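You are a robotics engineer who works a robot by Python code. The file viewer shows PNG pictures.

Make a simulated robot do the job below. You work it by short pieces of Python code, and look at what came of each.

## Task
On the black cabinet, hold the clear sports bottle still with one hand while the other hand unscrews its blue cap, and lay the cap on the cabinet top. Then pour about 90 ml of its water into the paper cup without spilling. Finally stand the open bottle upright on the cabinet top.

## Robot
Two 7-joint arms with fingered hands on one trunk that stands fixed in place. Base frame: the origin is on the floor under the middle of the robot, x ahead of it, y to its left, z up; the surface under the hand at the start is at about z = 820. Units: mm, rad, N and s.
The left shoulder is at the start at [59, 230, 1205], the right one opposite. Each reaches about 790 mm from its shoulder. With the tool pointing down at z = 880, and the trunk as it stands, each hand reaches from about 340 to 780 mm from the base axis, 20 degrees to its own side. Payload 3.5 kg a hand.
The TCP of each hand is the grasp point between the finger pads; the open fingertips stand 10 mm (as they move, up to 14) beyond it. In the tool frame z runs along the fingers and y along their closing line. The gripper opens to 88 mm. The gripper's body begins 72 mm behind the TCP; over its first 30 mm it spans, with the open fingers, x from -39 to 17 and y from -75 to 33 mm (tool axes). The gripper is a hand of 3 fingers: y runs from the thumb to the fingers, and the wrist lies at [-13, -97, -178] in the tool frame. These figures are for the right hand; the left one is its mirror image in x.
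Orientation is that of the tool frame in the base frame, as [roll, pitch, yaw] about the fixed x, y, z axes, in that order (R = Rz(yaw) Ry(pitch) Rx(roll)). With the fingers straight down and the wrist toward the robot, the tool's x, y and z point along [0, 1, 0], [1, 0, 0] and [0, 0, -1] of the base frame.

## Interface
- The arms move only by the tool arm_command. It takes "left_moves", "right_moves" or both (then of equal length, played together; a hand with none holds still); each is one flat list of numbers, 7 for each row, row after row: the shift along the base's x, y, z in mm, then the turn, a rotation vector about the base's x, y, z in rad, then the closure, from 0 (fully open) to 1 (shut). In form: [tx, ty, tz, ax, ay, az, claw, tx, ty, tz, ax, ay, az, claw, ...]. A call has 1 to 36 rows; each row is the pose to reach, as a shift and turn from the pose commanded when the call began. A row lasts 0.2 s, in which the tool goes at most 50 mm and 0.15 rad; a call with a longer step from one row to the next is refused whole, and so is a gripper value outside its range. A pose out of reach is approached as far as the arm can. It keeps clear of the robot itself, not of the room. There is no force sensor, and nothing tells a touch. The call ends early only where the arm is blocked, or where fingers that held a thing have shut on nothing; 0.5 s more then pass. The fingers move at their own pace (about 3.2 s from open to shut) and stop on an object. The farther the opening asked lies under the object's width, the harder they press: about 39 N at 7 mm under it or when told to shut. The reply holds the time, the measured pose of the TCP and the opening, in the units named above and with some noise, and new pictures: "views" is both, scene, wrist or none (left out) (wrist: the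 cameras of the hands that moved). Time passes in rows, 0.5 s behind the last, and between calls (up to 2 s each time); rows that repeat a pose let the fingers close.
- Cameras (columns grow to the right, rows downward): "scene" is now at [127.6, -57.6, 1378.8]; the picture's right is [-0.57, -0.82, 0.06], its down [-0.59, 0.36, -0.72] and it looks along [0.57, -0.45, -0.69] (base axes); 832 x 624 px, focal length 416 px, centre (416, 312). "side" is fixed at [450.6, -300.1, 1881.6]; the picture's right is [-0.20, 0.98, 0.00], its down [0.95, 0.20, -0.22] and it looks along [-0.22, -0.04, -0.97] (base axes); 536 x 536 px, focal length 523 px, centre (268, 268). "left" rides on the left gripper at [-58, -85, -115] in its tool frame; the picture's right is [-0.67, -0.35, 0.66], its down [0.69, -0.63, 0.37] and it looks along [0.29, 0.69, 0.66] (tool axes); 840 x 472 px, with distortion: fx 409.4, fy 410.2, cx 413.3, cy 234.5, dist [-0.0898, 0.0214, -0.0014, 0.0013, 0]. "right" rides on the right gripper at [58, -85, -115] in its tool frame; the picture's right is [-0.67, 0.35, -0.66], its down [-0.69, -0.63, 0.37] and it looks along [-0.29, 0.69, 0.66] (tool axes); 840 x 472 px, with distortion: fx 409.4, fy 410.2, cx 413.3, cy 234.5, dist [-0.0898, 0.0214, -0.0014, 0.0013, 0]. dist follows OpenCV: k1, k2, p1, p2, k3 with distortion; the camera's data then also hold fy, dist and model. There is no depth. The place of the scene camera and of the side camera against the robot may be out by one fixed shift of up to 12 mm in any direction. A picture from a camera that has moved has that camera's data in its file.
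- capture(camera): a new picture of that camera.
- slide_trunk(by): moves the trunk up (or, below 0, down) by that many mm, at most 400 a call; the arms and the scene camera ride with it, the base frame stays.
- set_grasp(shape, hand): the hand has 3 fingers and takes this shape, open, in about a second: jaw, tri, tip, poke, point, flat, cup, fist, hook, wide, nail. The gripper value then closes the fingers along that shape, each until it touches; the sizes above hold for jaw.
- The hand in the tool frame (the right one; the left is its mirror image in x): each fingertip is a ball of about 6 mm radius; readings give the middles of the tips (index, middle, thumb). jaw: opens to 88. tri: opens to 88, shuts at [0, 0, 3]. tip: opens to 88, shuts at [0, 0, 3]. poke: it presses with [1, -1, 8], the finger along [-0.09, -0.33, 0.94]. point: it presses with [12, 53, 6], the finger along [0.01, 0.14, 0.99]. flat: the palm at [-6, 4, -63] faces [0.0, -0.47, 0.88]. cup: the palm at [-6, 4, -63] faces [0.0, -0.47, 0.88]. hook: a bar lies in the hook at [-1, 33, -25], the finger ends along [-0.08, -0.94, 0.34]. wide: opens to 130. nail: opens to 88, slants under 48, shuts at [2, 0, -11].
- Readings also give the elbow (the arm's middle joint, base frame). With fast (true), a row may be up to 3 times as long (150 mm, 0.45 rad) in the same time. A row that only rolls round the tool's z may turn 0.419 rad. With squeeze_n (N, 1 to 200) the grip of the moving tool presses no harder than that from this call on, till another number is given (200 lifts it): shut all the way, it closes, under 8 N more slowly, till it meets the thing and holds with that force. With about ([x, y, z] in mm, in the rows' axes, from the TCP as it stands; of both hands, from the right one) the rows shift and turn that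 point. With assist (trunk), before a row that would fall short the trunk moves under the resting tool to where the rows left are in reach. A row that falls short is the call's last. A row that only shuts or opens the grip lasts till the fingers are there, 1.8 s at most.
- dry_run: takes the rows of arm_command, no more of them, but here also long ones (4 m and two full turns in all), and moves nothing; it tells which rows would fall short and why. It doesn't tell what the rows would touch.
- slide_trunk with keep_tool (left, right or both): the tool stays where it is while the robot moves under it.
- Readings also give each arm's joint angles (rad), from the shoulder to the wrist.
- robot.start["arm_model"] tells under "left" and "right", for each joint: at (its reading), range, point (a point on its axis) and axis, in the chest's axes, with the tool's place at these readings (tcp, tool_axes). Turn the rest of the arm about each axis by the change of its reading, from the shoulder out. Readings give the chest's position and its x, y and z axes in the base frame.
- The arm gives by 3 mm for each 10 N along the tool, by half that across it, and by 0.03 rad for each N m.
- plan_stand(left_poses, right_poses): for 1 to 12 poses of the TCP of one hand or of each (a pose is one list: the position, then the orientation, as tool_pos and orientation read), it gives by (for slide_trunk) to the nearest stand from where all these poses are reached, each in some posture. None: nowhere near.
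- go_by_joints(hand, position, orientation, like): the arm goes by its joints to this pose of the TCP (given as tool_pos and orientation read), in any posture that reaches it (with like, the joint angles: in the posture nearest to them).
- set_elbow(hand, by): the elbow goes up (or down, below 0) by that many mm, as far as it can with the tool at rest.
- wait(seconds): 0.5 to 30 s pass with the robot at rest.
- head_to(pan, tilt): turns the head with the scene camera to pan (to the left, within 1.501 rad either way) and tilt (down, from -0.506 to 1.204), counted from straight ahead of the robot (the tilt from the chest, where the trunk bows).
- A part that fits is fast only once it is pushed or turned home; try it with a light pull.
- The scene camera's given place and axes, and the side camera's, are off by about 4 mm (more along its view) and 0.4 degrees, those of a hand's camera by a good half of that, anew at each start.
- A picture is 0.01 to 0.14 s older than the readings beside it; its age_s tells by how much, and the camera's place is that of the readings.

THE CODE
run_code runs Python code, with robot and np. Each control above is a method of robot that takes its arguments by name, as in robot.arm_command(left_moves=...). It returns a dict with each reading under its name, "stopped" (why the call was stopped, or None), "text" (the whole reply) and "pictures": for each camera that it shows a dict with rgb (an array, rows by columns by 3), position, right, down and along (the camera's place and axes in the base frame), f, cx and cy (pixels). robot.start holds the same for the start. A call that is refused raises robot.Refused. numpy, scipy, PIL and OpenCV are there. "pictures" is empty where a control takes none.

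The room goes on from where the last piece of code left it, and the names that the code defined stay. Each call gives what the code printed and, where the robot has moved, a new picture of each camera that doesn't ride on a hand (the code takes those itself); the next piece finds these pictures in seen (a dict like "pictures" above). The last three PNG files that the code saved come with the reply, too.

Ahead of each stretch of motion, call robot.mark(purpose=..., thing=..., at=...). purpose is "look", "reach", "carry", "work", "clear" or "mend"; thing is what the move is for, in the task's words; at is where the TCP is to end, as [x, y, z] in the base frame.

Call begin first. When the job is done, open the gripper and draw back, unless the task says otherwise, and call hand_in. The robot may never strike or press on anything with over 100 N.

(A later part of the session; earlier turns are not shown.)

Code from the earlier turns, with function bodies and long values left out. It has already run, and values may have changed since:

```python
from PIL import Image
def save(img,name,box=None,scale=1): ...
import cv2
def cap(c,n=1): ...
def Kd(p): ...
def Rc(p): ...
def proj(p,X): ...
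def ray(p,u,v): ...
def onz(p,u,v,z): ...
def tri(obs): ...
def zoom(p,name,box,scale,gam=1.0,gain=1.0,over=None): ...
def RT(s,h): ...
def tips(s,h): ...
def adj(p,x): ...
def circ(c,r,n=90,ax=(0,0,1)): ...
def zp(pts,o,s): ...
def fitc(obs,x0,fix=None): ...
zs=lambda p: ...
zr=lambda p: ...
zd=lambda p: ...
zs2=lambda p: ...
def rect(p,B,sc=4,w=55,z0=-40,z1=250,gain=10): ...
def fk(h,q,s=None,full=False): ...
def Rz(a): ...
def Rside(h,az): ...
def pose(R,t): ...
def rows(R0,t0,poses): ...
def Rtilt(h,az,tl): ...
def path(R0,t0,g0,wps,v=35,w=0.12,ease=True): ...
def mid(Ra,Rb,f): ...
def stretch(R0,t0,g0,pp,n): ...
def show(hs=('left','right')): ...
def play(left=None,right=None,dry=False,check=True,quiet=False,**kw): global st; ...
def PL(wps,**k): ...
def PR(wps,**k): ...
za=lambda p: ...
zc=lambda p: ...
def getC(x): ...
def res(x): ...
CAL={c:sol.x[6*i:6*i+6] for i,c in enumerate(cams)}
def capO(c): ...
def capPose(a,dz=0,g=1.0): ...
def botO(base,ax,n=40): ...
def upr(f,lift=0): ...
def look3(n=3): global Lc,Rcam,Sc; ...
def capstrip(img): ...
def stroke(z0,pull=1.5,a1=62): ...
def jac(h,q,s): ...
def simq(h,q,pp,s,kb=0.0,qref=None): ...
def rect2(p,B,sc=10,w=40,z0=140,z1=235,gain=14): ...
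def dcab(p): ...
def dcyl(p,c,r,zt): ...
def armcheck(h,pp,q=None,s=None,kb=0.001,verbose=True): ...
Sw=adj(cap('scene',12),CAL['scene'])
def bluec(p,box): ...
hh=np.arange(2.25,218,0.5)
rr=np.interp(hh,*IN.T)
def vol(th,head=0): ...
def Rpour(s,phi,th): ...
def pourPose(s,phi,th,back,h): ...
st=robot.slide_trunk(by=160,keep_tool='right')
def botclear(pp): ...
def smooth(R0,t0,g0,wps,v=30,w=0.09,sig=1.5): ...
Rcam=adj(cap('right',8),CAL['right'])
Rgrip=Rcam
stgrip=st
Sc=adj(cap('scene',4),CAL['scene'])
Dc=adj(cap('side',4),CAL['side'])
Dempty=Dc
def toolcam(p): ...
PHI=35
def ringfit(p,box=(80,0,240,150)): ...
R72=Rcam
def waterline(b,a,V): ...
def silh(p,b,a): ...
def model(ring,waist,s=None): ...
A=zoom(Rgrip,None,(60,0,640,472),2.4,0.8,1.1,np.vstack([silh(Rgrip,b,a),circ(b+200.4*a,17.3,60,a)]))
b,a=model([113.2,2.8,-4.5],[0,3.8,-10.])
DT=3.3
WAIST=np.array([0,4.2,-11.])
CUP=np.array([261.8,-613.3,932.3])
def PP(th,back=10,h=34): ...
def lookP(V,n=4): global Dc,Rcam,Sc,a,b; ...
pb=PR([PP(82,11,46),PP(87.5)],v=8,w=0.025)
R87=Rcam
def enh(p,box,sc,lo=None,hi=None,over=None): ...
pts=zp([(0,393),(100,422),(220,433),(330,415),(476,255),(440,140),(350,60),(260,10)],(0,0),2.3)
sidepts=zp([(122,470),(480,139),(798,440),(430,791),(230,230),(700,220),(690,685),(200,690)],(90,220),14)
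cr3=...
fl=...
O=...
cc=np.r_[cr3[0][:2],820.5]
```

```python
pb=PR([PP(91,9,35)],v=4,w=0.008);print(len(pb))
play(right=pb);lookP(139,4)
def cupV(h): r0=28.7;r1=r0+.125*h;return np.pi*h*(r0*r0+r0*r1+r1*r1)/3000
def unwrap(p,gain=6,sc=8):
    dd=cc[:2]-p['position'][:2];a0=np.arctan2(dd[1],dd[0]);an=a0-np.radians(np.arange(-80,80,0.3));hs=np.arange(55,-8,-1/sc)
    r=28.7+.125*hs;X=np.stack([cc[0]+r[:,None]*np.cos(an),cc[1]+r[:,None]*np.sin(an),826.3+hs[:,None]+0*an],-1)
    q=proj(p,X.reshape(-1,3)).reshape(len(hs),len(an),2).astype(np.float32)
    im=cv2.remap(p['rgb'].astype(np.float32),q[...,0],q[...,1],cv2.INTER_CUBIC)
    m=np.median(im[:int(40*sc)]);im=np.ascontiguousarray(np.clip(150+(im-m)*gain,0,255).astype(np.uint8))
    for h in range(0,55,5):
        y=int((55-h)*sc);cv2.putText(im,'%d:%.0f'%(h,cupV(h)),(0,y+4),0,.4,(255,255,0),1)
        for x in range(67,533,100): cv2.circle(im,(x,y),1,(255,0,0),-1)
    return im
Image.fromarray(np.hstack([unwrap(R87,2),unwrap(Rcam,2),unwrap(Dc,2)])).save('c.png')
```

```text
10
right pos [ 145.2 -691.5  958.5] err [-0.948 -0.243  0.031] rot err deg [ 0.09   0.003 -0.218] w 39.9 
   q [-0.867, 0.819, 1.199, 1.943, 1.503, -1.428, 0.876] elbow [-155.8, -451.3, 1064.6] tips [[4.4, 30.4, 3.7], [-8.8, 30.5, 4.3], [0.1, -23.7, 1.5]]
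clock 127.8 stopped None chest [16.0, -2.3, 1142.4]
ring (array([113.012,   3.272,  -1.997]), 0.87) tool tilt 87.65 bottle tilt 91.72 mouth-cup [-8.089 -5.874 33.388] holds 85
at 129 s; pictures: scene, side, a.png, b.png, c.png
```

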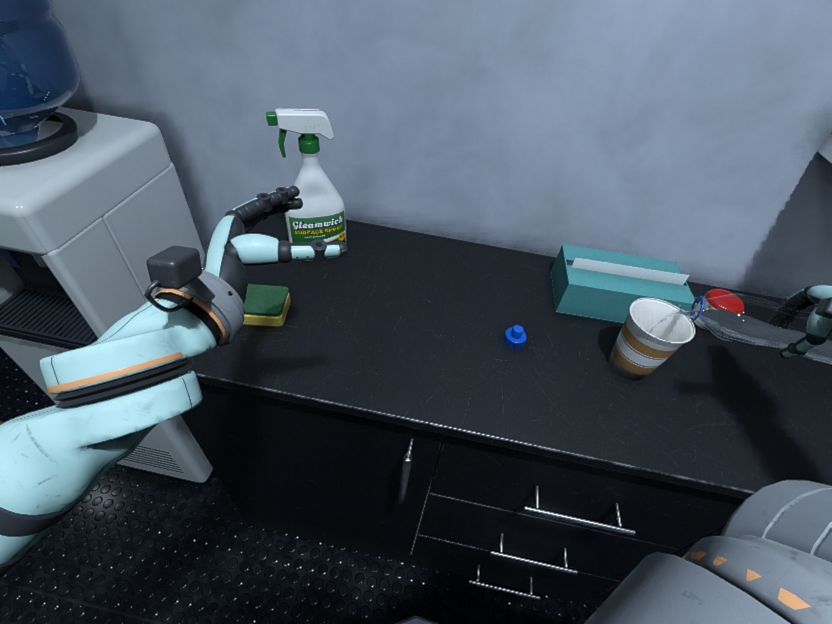

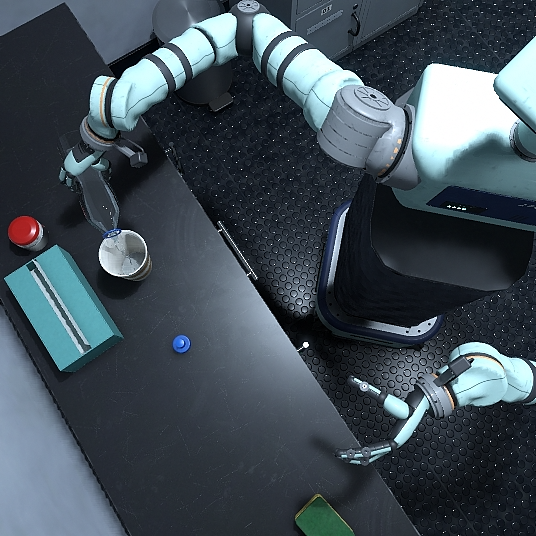

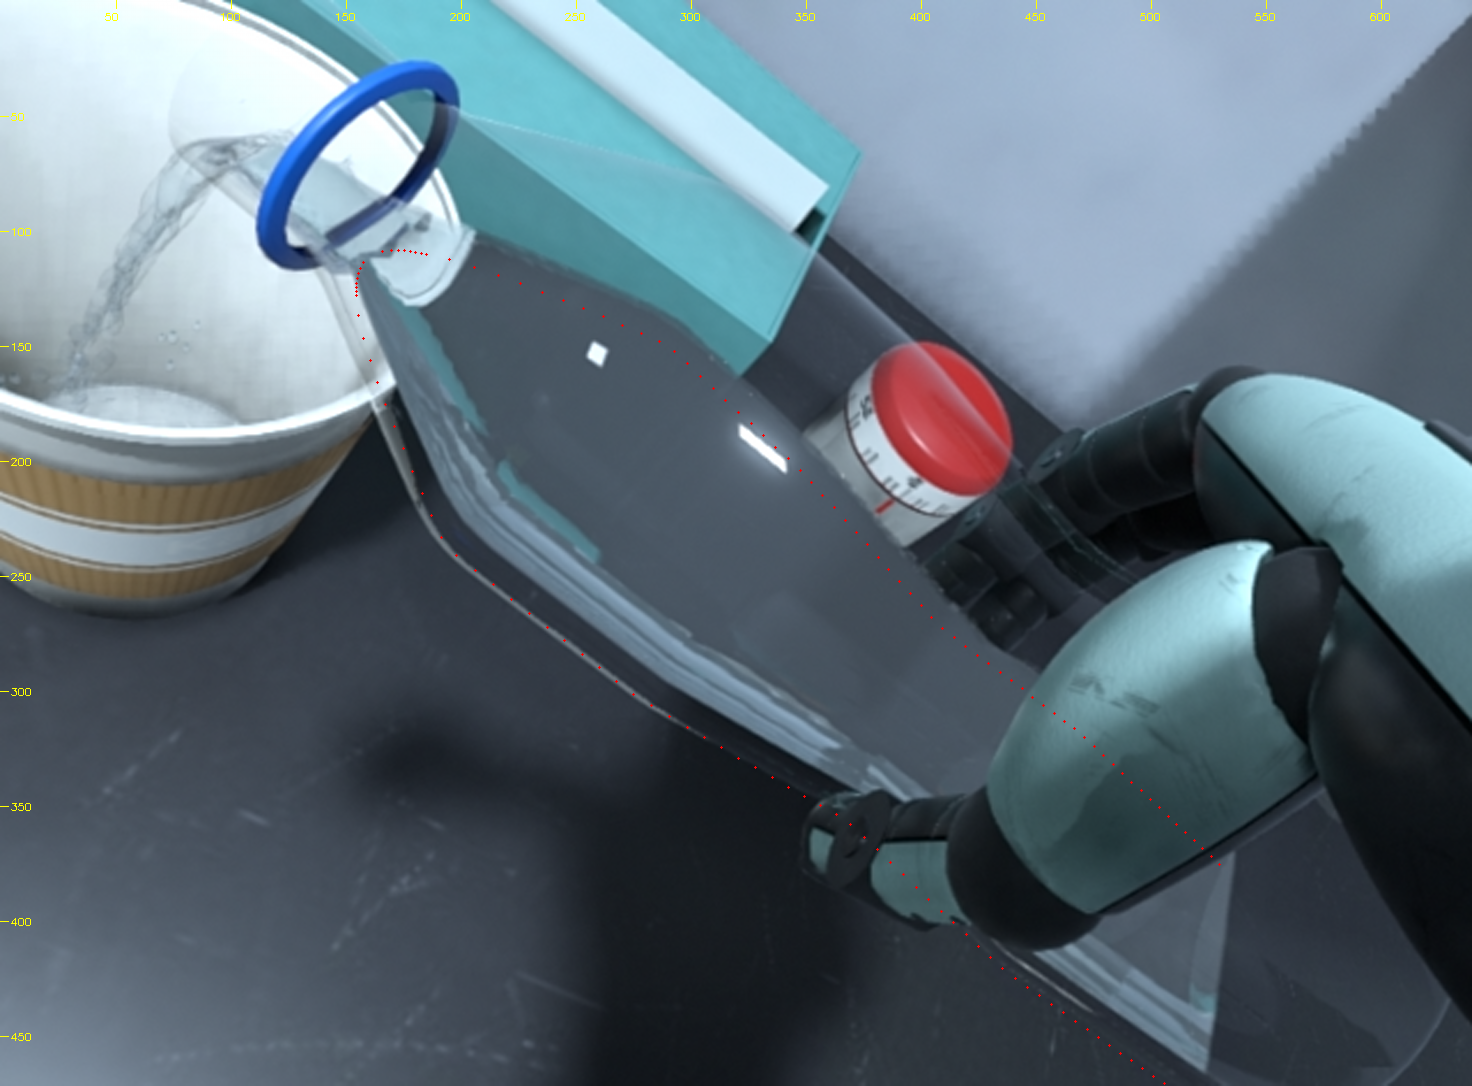

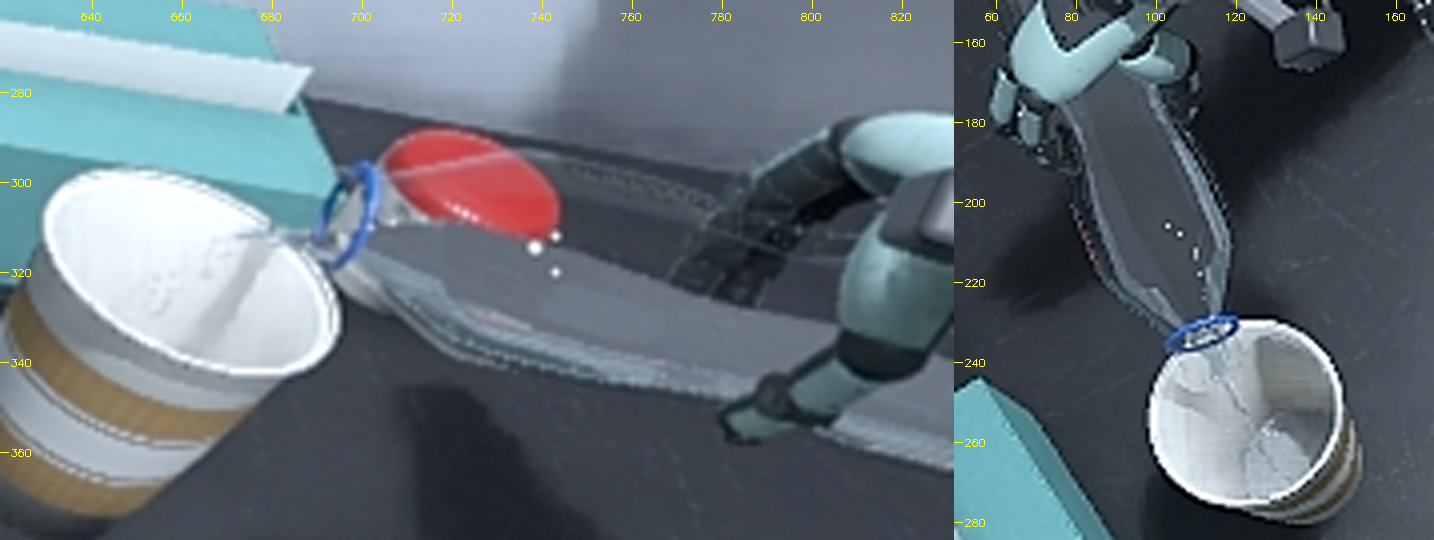

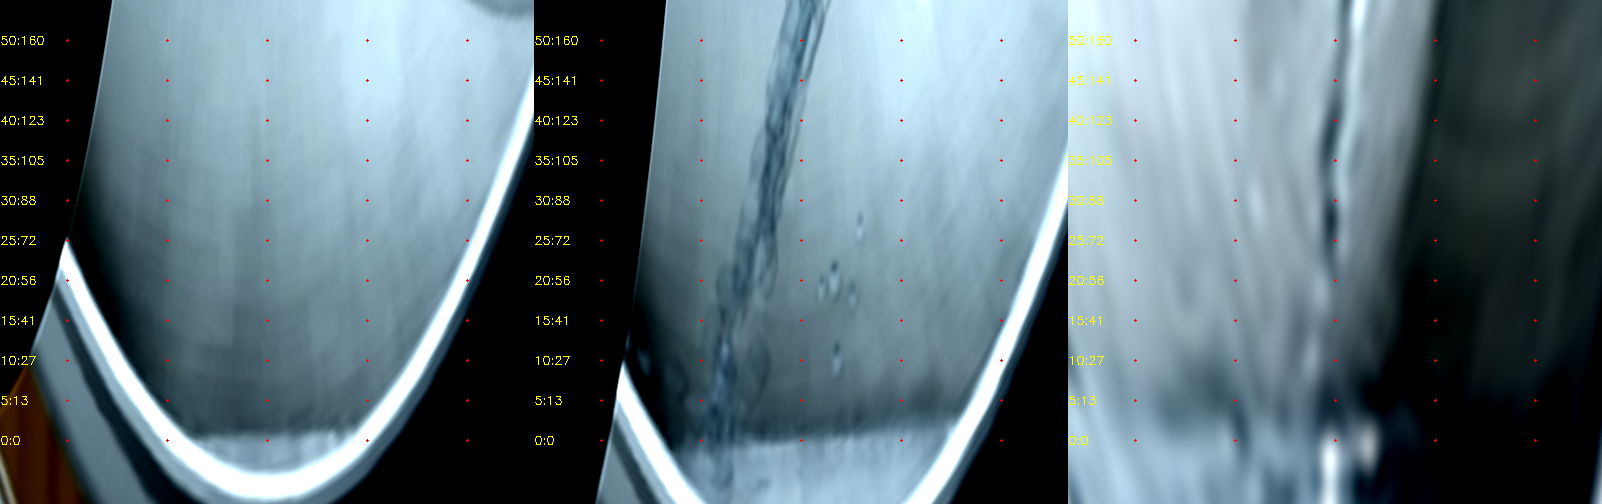

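```python
R91a=Rcam
lookP(139,2)
Image.fromarray(np.hstack([unwrap(R91a,2),unwrap(Rcam,2),unwrap(Dc,2)])).save('c.png')
```

```text
ring (array([113.057,   3.317,  -2.085]), 0.87) tool tilt 87.65 bottle tilt 91.68 mouth-cup [-8.028 -5.891 33.494] holds 86
at 132 s; pictures: a.png, b.png, c.png
```

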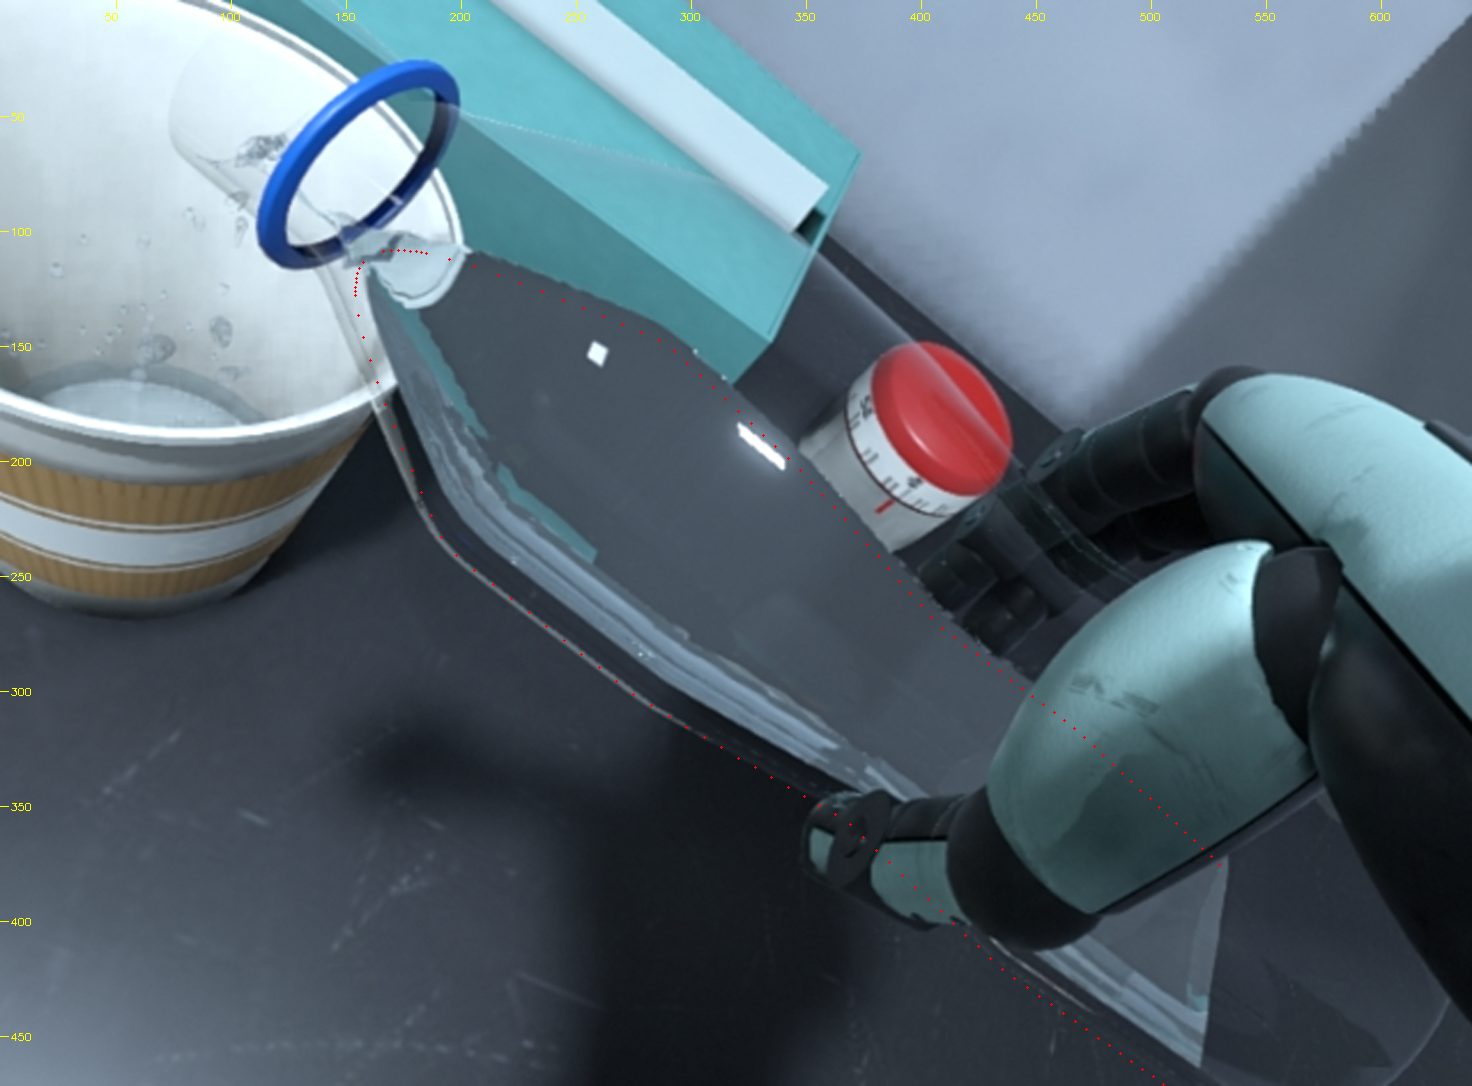

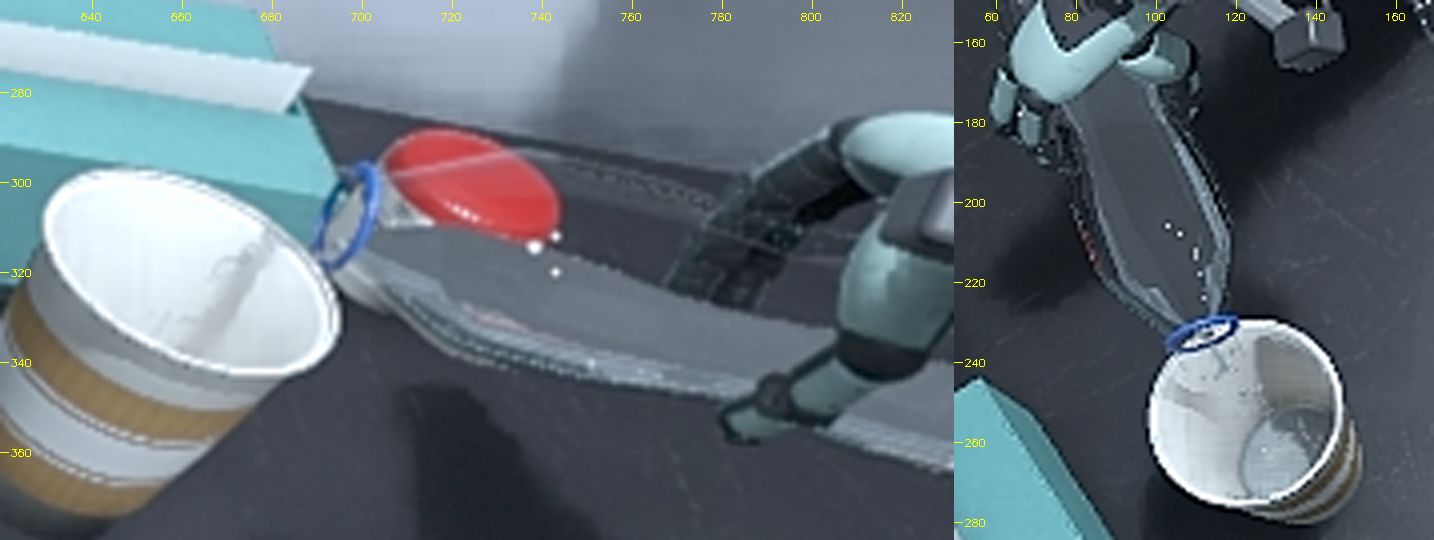

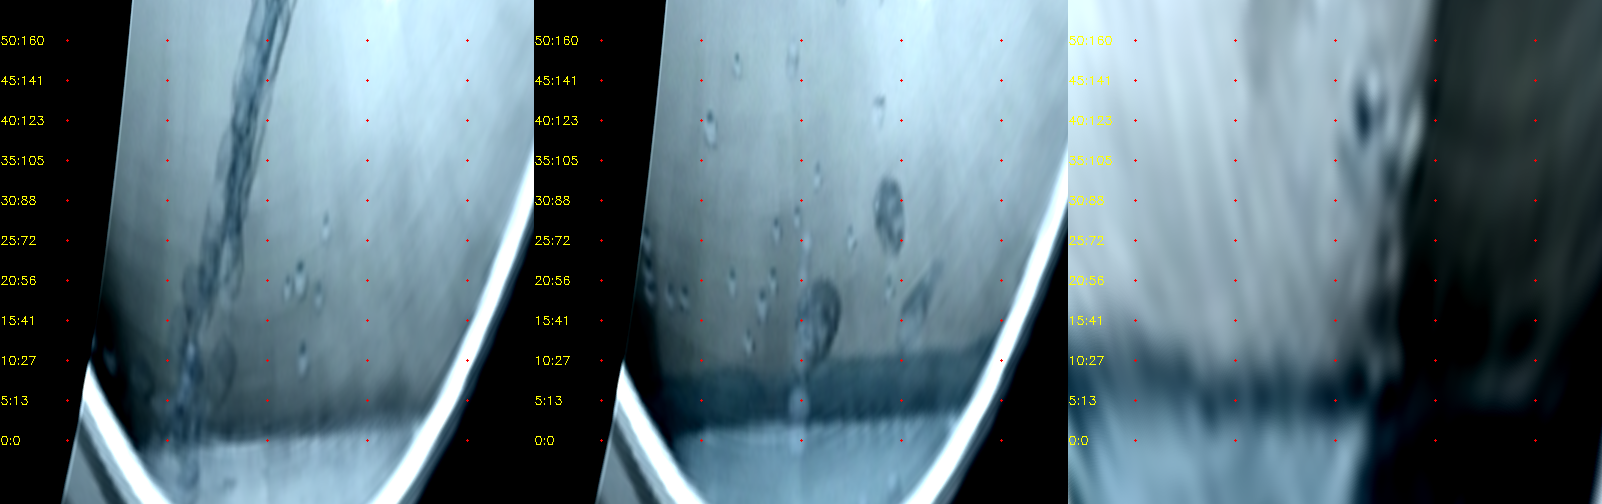

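```python
R91b=Rcam
pb=PR([PP(93.2,9,35)],v=4,w=0.005);print(len(pb))
play(right=pb);st=robot.wait(seconds=1.5);lookP(139,2)
Image.fromarray(np.hstack([unwrap(R91b,2),unwrap(Rcam,2),unwrap(Dc,2)])).save('c.png')
```

```text
10
right pos [ 144.1 -691.1  964.2] err [-1.849  0.296  0.717] rot err deg [ 0.193  0.256 -0.278] w 40.0 
   q [-0.885, 0.841, 1.199, 1.955, 1.487, -1.449, 0.904] elbow [-154.0, -457.2, 1072.4] tips [[4.4, 30.4, 3.7], [-8.8, 30.5, 4.3], [0.1, -23.7, 1.5]]
clock 136.7 stopped None chest [16.1, -2.2, 1142.4]
ring (array([113.517,   8.45 ,  -2.034]), 0.72) tool tilt 89.94 bottle tilt 93.90 mouth-cup [ -5.25  -10.014  34.085] holds 45
at 139 s; pictures: scene, side, a.png, b.png, c.png
```

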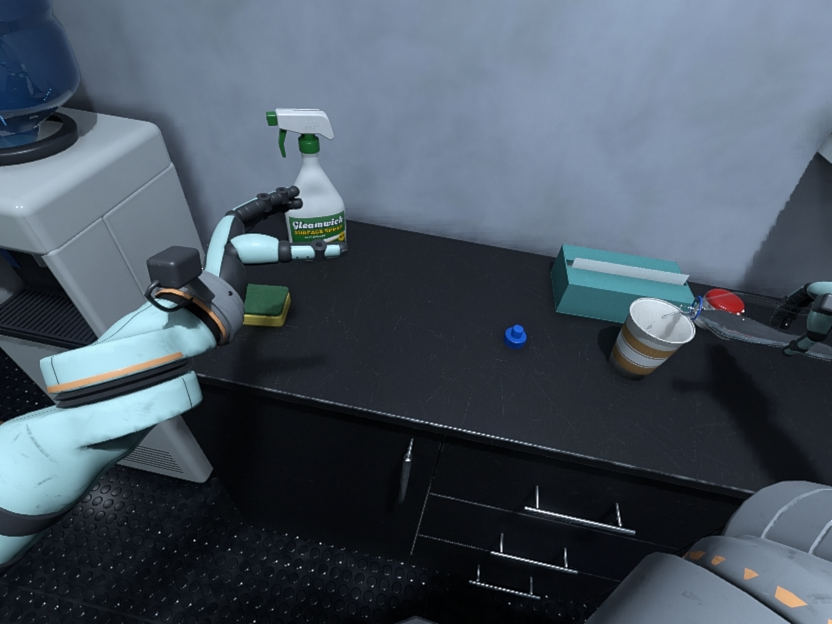

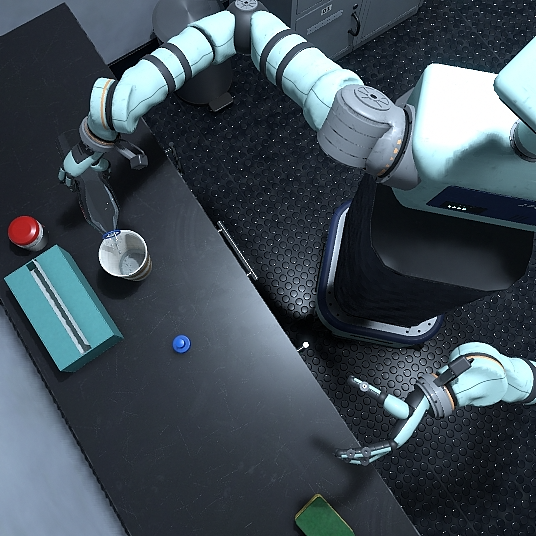

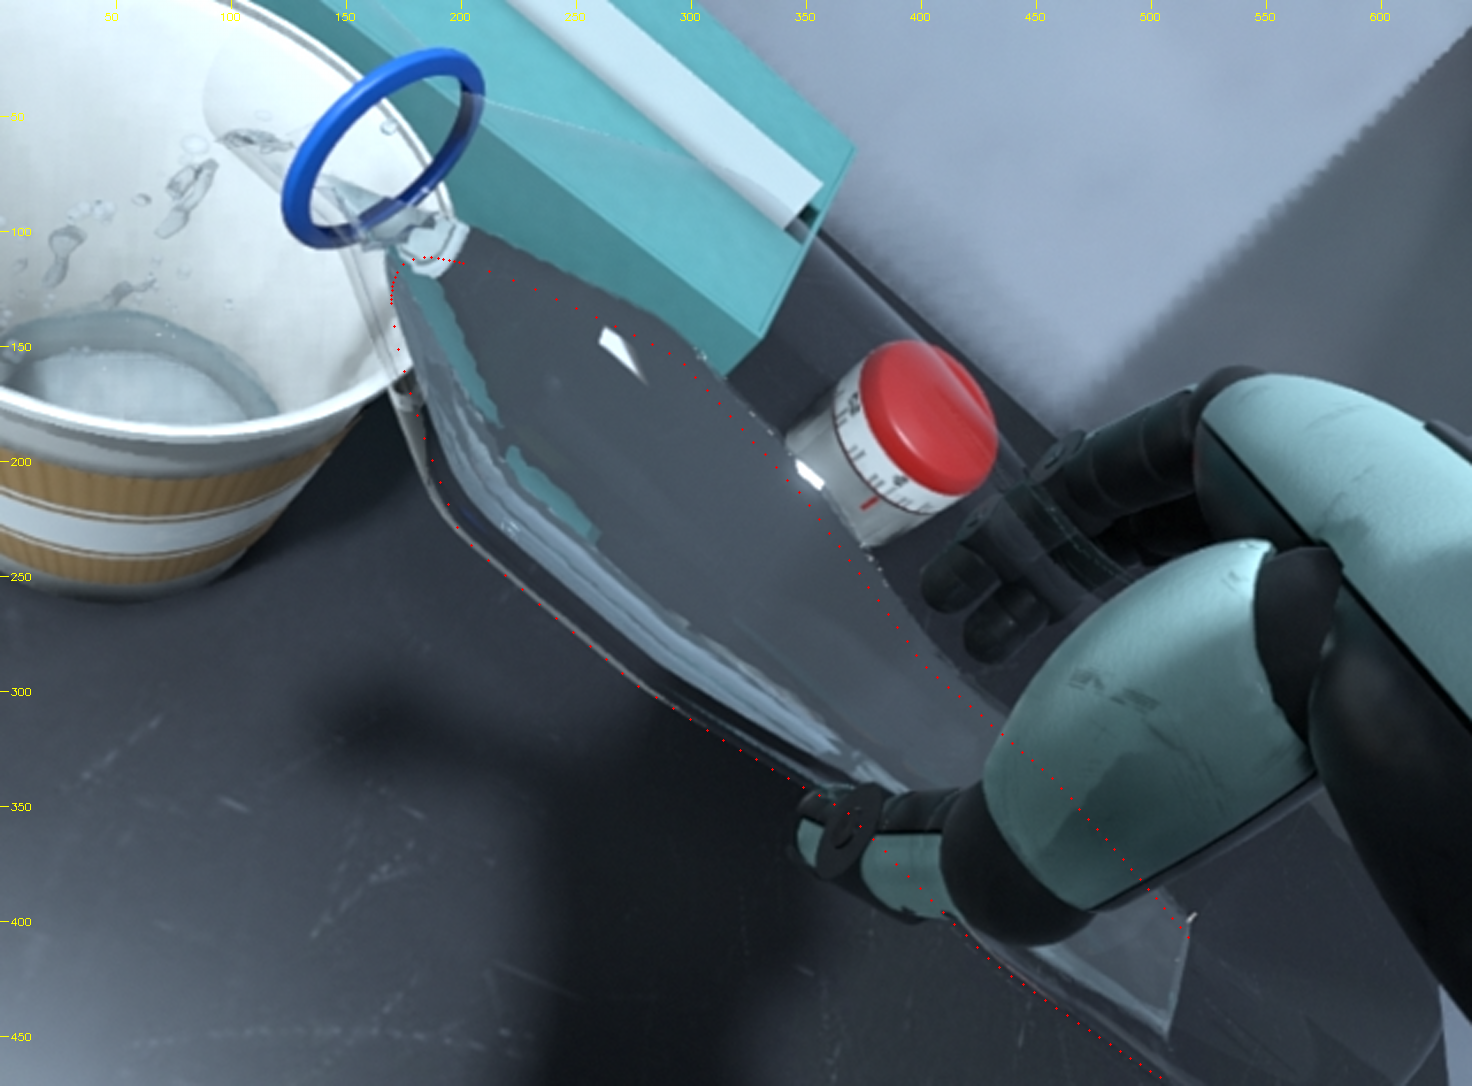

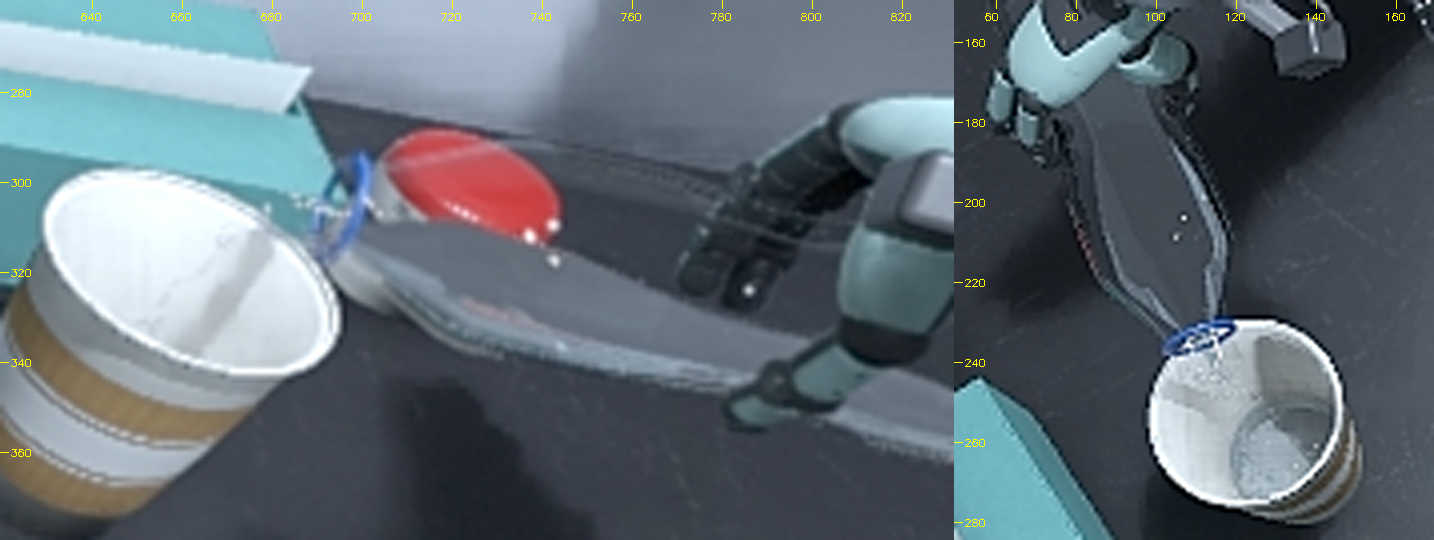

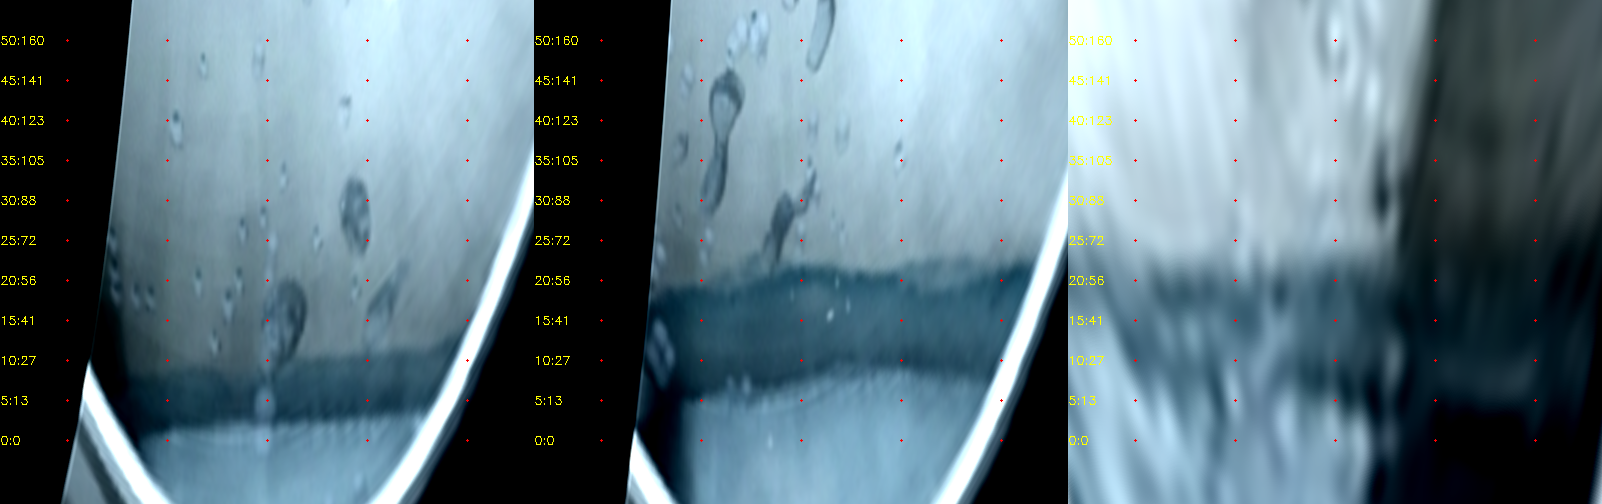

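```python
R93a=Rcam
def level(p,lo=5,hi=45):
    dd=cc[:2]-p['position'][:2];a0=np.arctan2(dd[1],dd[0]);an=a0-np.radians(np.arange(-25,25,1.));hs=np.arange(lo,hi,.1)
    r=28.7+.125*hs;X=np.stack([cc[0]+r[:,None]*np.cos(an),cc[1]+r[:,None]*np.sin(an),826.3+hs[:,None]+0*an],-1)
    q=proj(p,X.reshape(-1,3)).reshape(len(hs),len(an),2).astype(np.float32)
    im=cv2.remap(p['rgb'][...,0].astype(np.float32),q[...,0],q[...,1],cv2.INTER_CUBIC)
    from scipy.ndimage import gaussian_filter1d as gf
    h=float(np.median(hs[np.argmax(gf(im,8,axis=0,order=1),0)]));return round(h,1),round(cupV(h)-cupV(0.4),1)
print(level(R91b),level(R93a))
lookP(139,2);print(level(Rcam),level(Dc))
Image.fromarray(np.hstack([unwrap(R93a,2),unwrap(Rcam,2),unwrap(Dc,2)])).save('c.png')
```

```text
(10.3, 27.0) (21.8, 61.1)
ring (array([112.823,   4.756,   0.066]), 0.85) tool tilt 89.94 bottle tilt 95.04 mouth-cup [-8.219 -6.971 31.527] holds 30
(27.3, 78.3) (26.2, 74.8)
at 143 s; pictures: a.png, b.png, c.png
```

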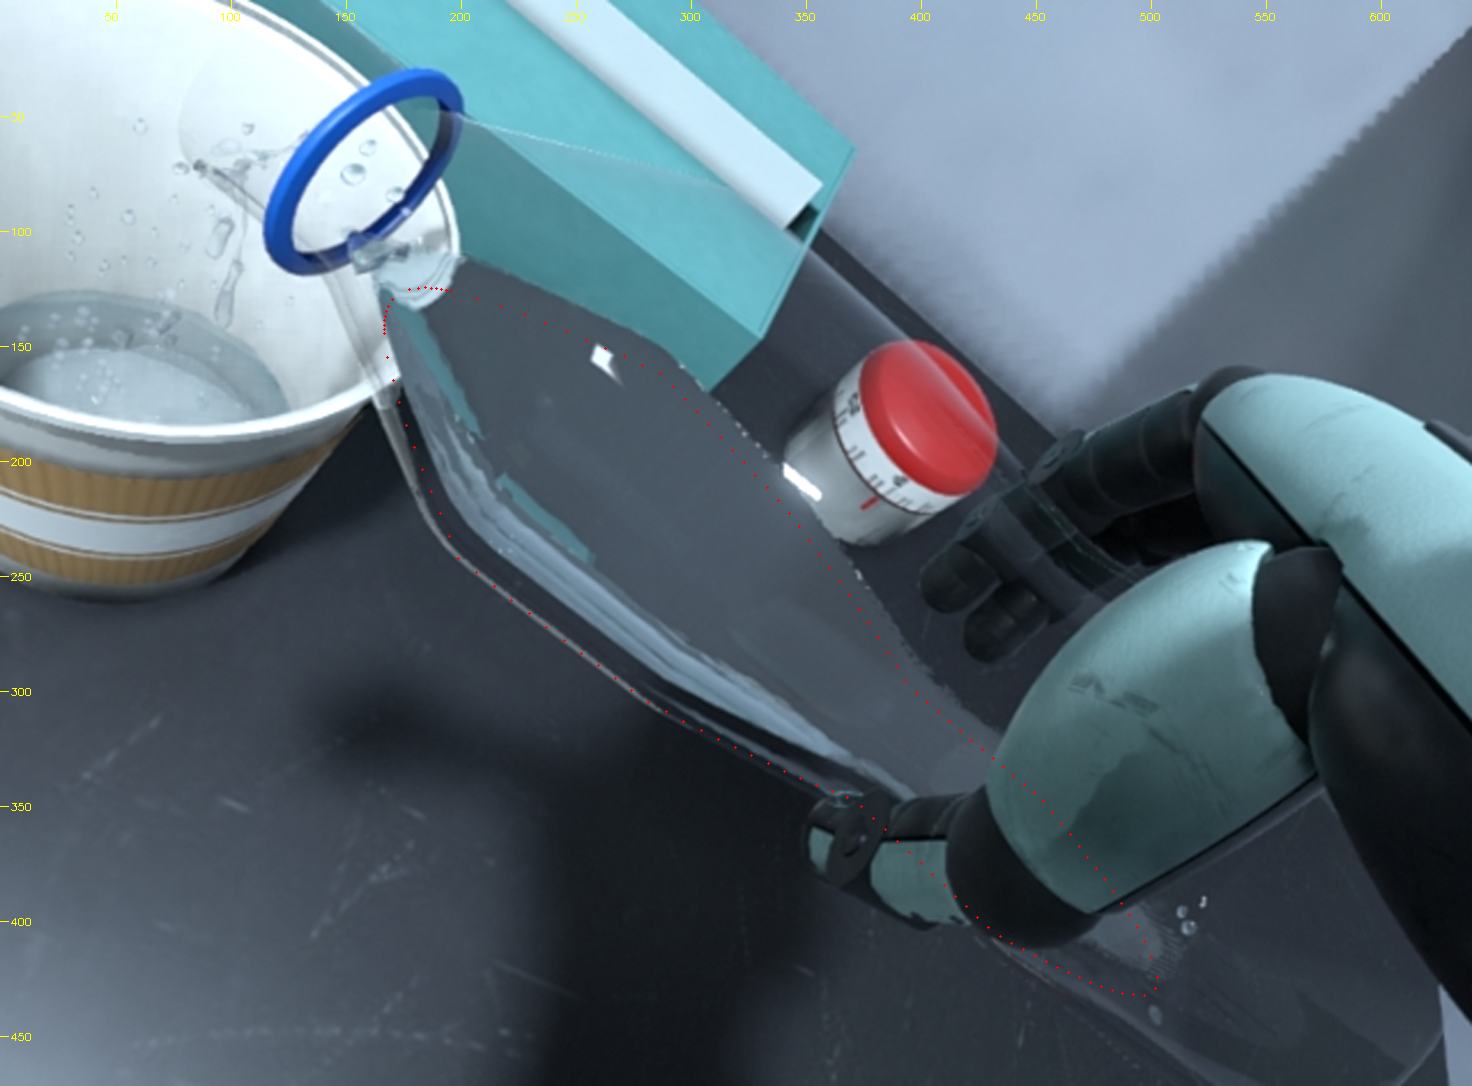

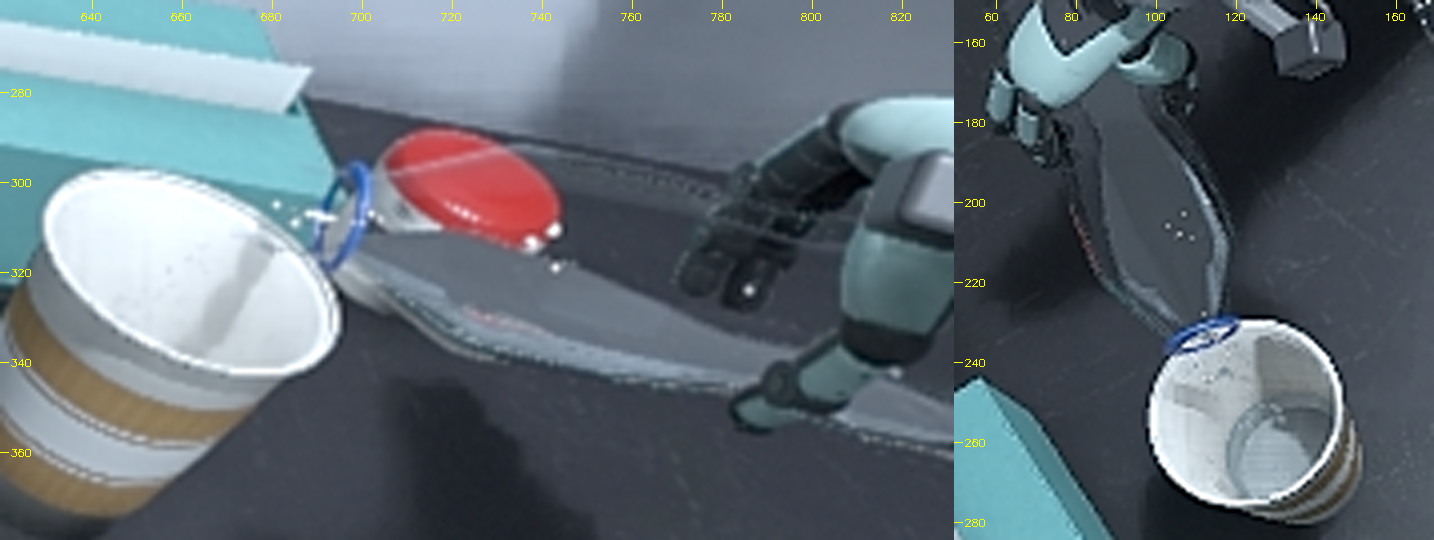

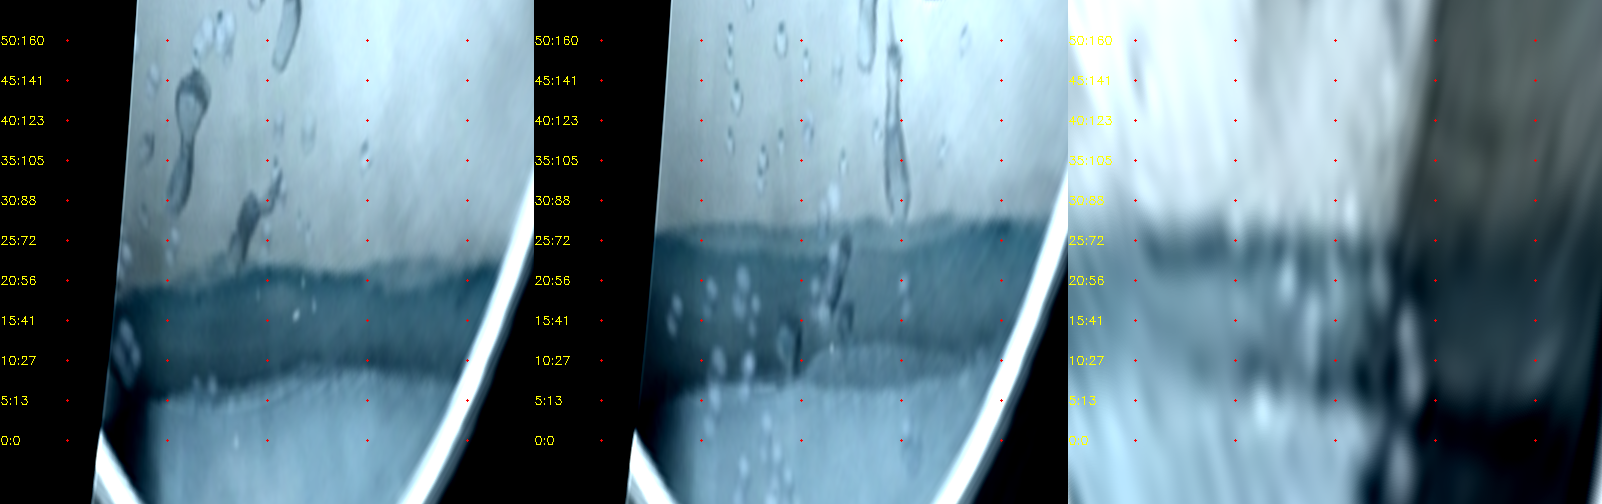

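```python
pb=[PP(91,9,36),PP(87.5,9,39),PP(83.5,10,46),PP(80,11,53),PP(77,12,60),PP(75.3,13,65)]
R93b=Rcam
play(right=pb,check=False)
st=robot.wait(seconds=1.0)
lookP(49,4);print(level(Rcam),level(Dc))
Image.fromarray(np.hstack([unwrap(R93b,2),unwrap(Rcam,2),unwrap(Dc,2)])).save('c.png')
```

```text
right pos [ 147.7 -689.4  953.9] err [-1.116 -0.011  0.401] rot err deg [ 0.158  0.471 -0.15 ] w 39.0 
   q [-0.81, 0.75, 1.227, 1.833, 1.705, -1.347, 0.747] elbow [-158.3, -440.8, 1044.0] tips [[3.0, 31.5, 3.1], [-8.8, 29.9, 4.1], [0.3, -23.2, 1.1]]
clock 146.2 stopped None chest [15.8, -2.2, 1142.4]
ring (array([113.269,   5.053,  -0.212]), 0.75) tool tilt 72.41 bottle tilt 77.34 mouth-cup [-8.843 -8.743 60.961] holds 408
(30.9, 90.3) (32.2, 94.5)
at 149 s; pictures: scene, side, a.png, b.png, c.png
```

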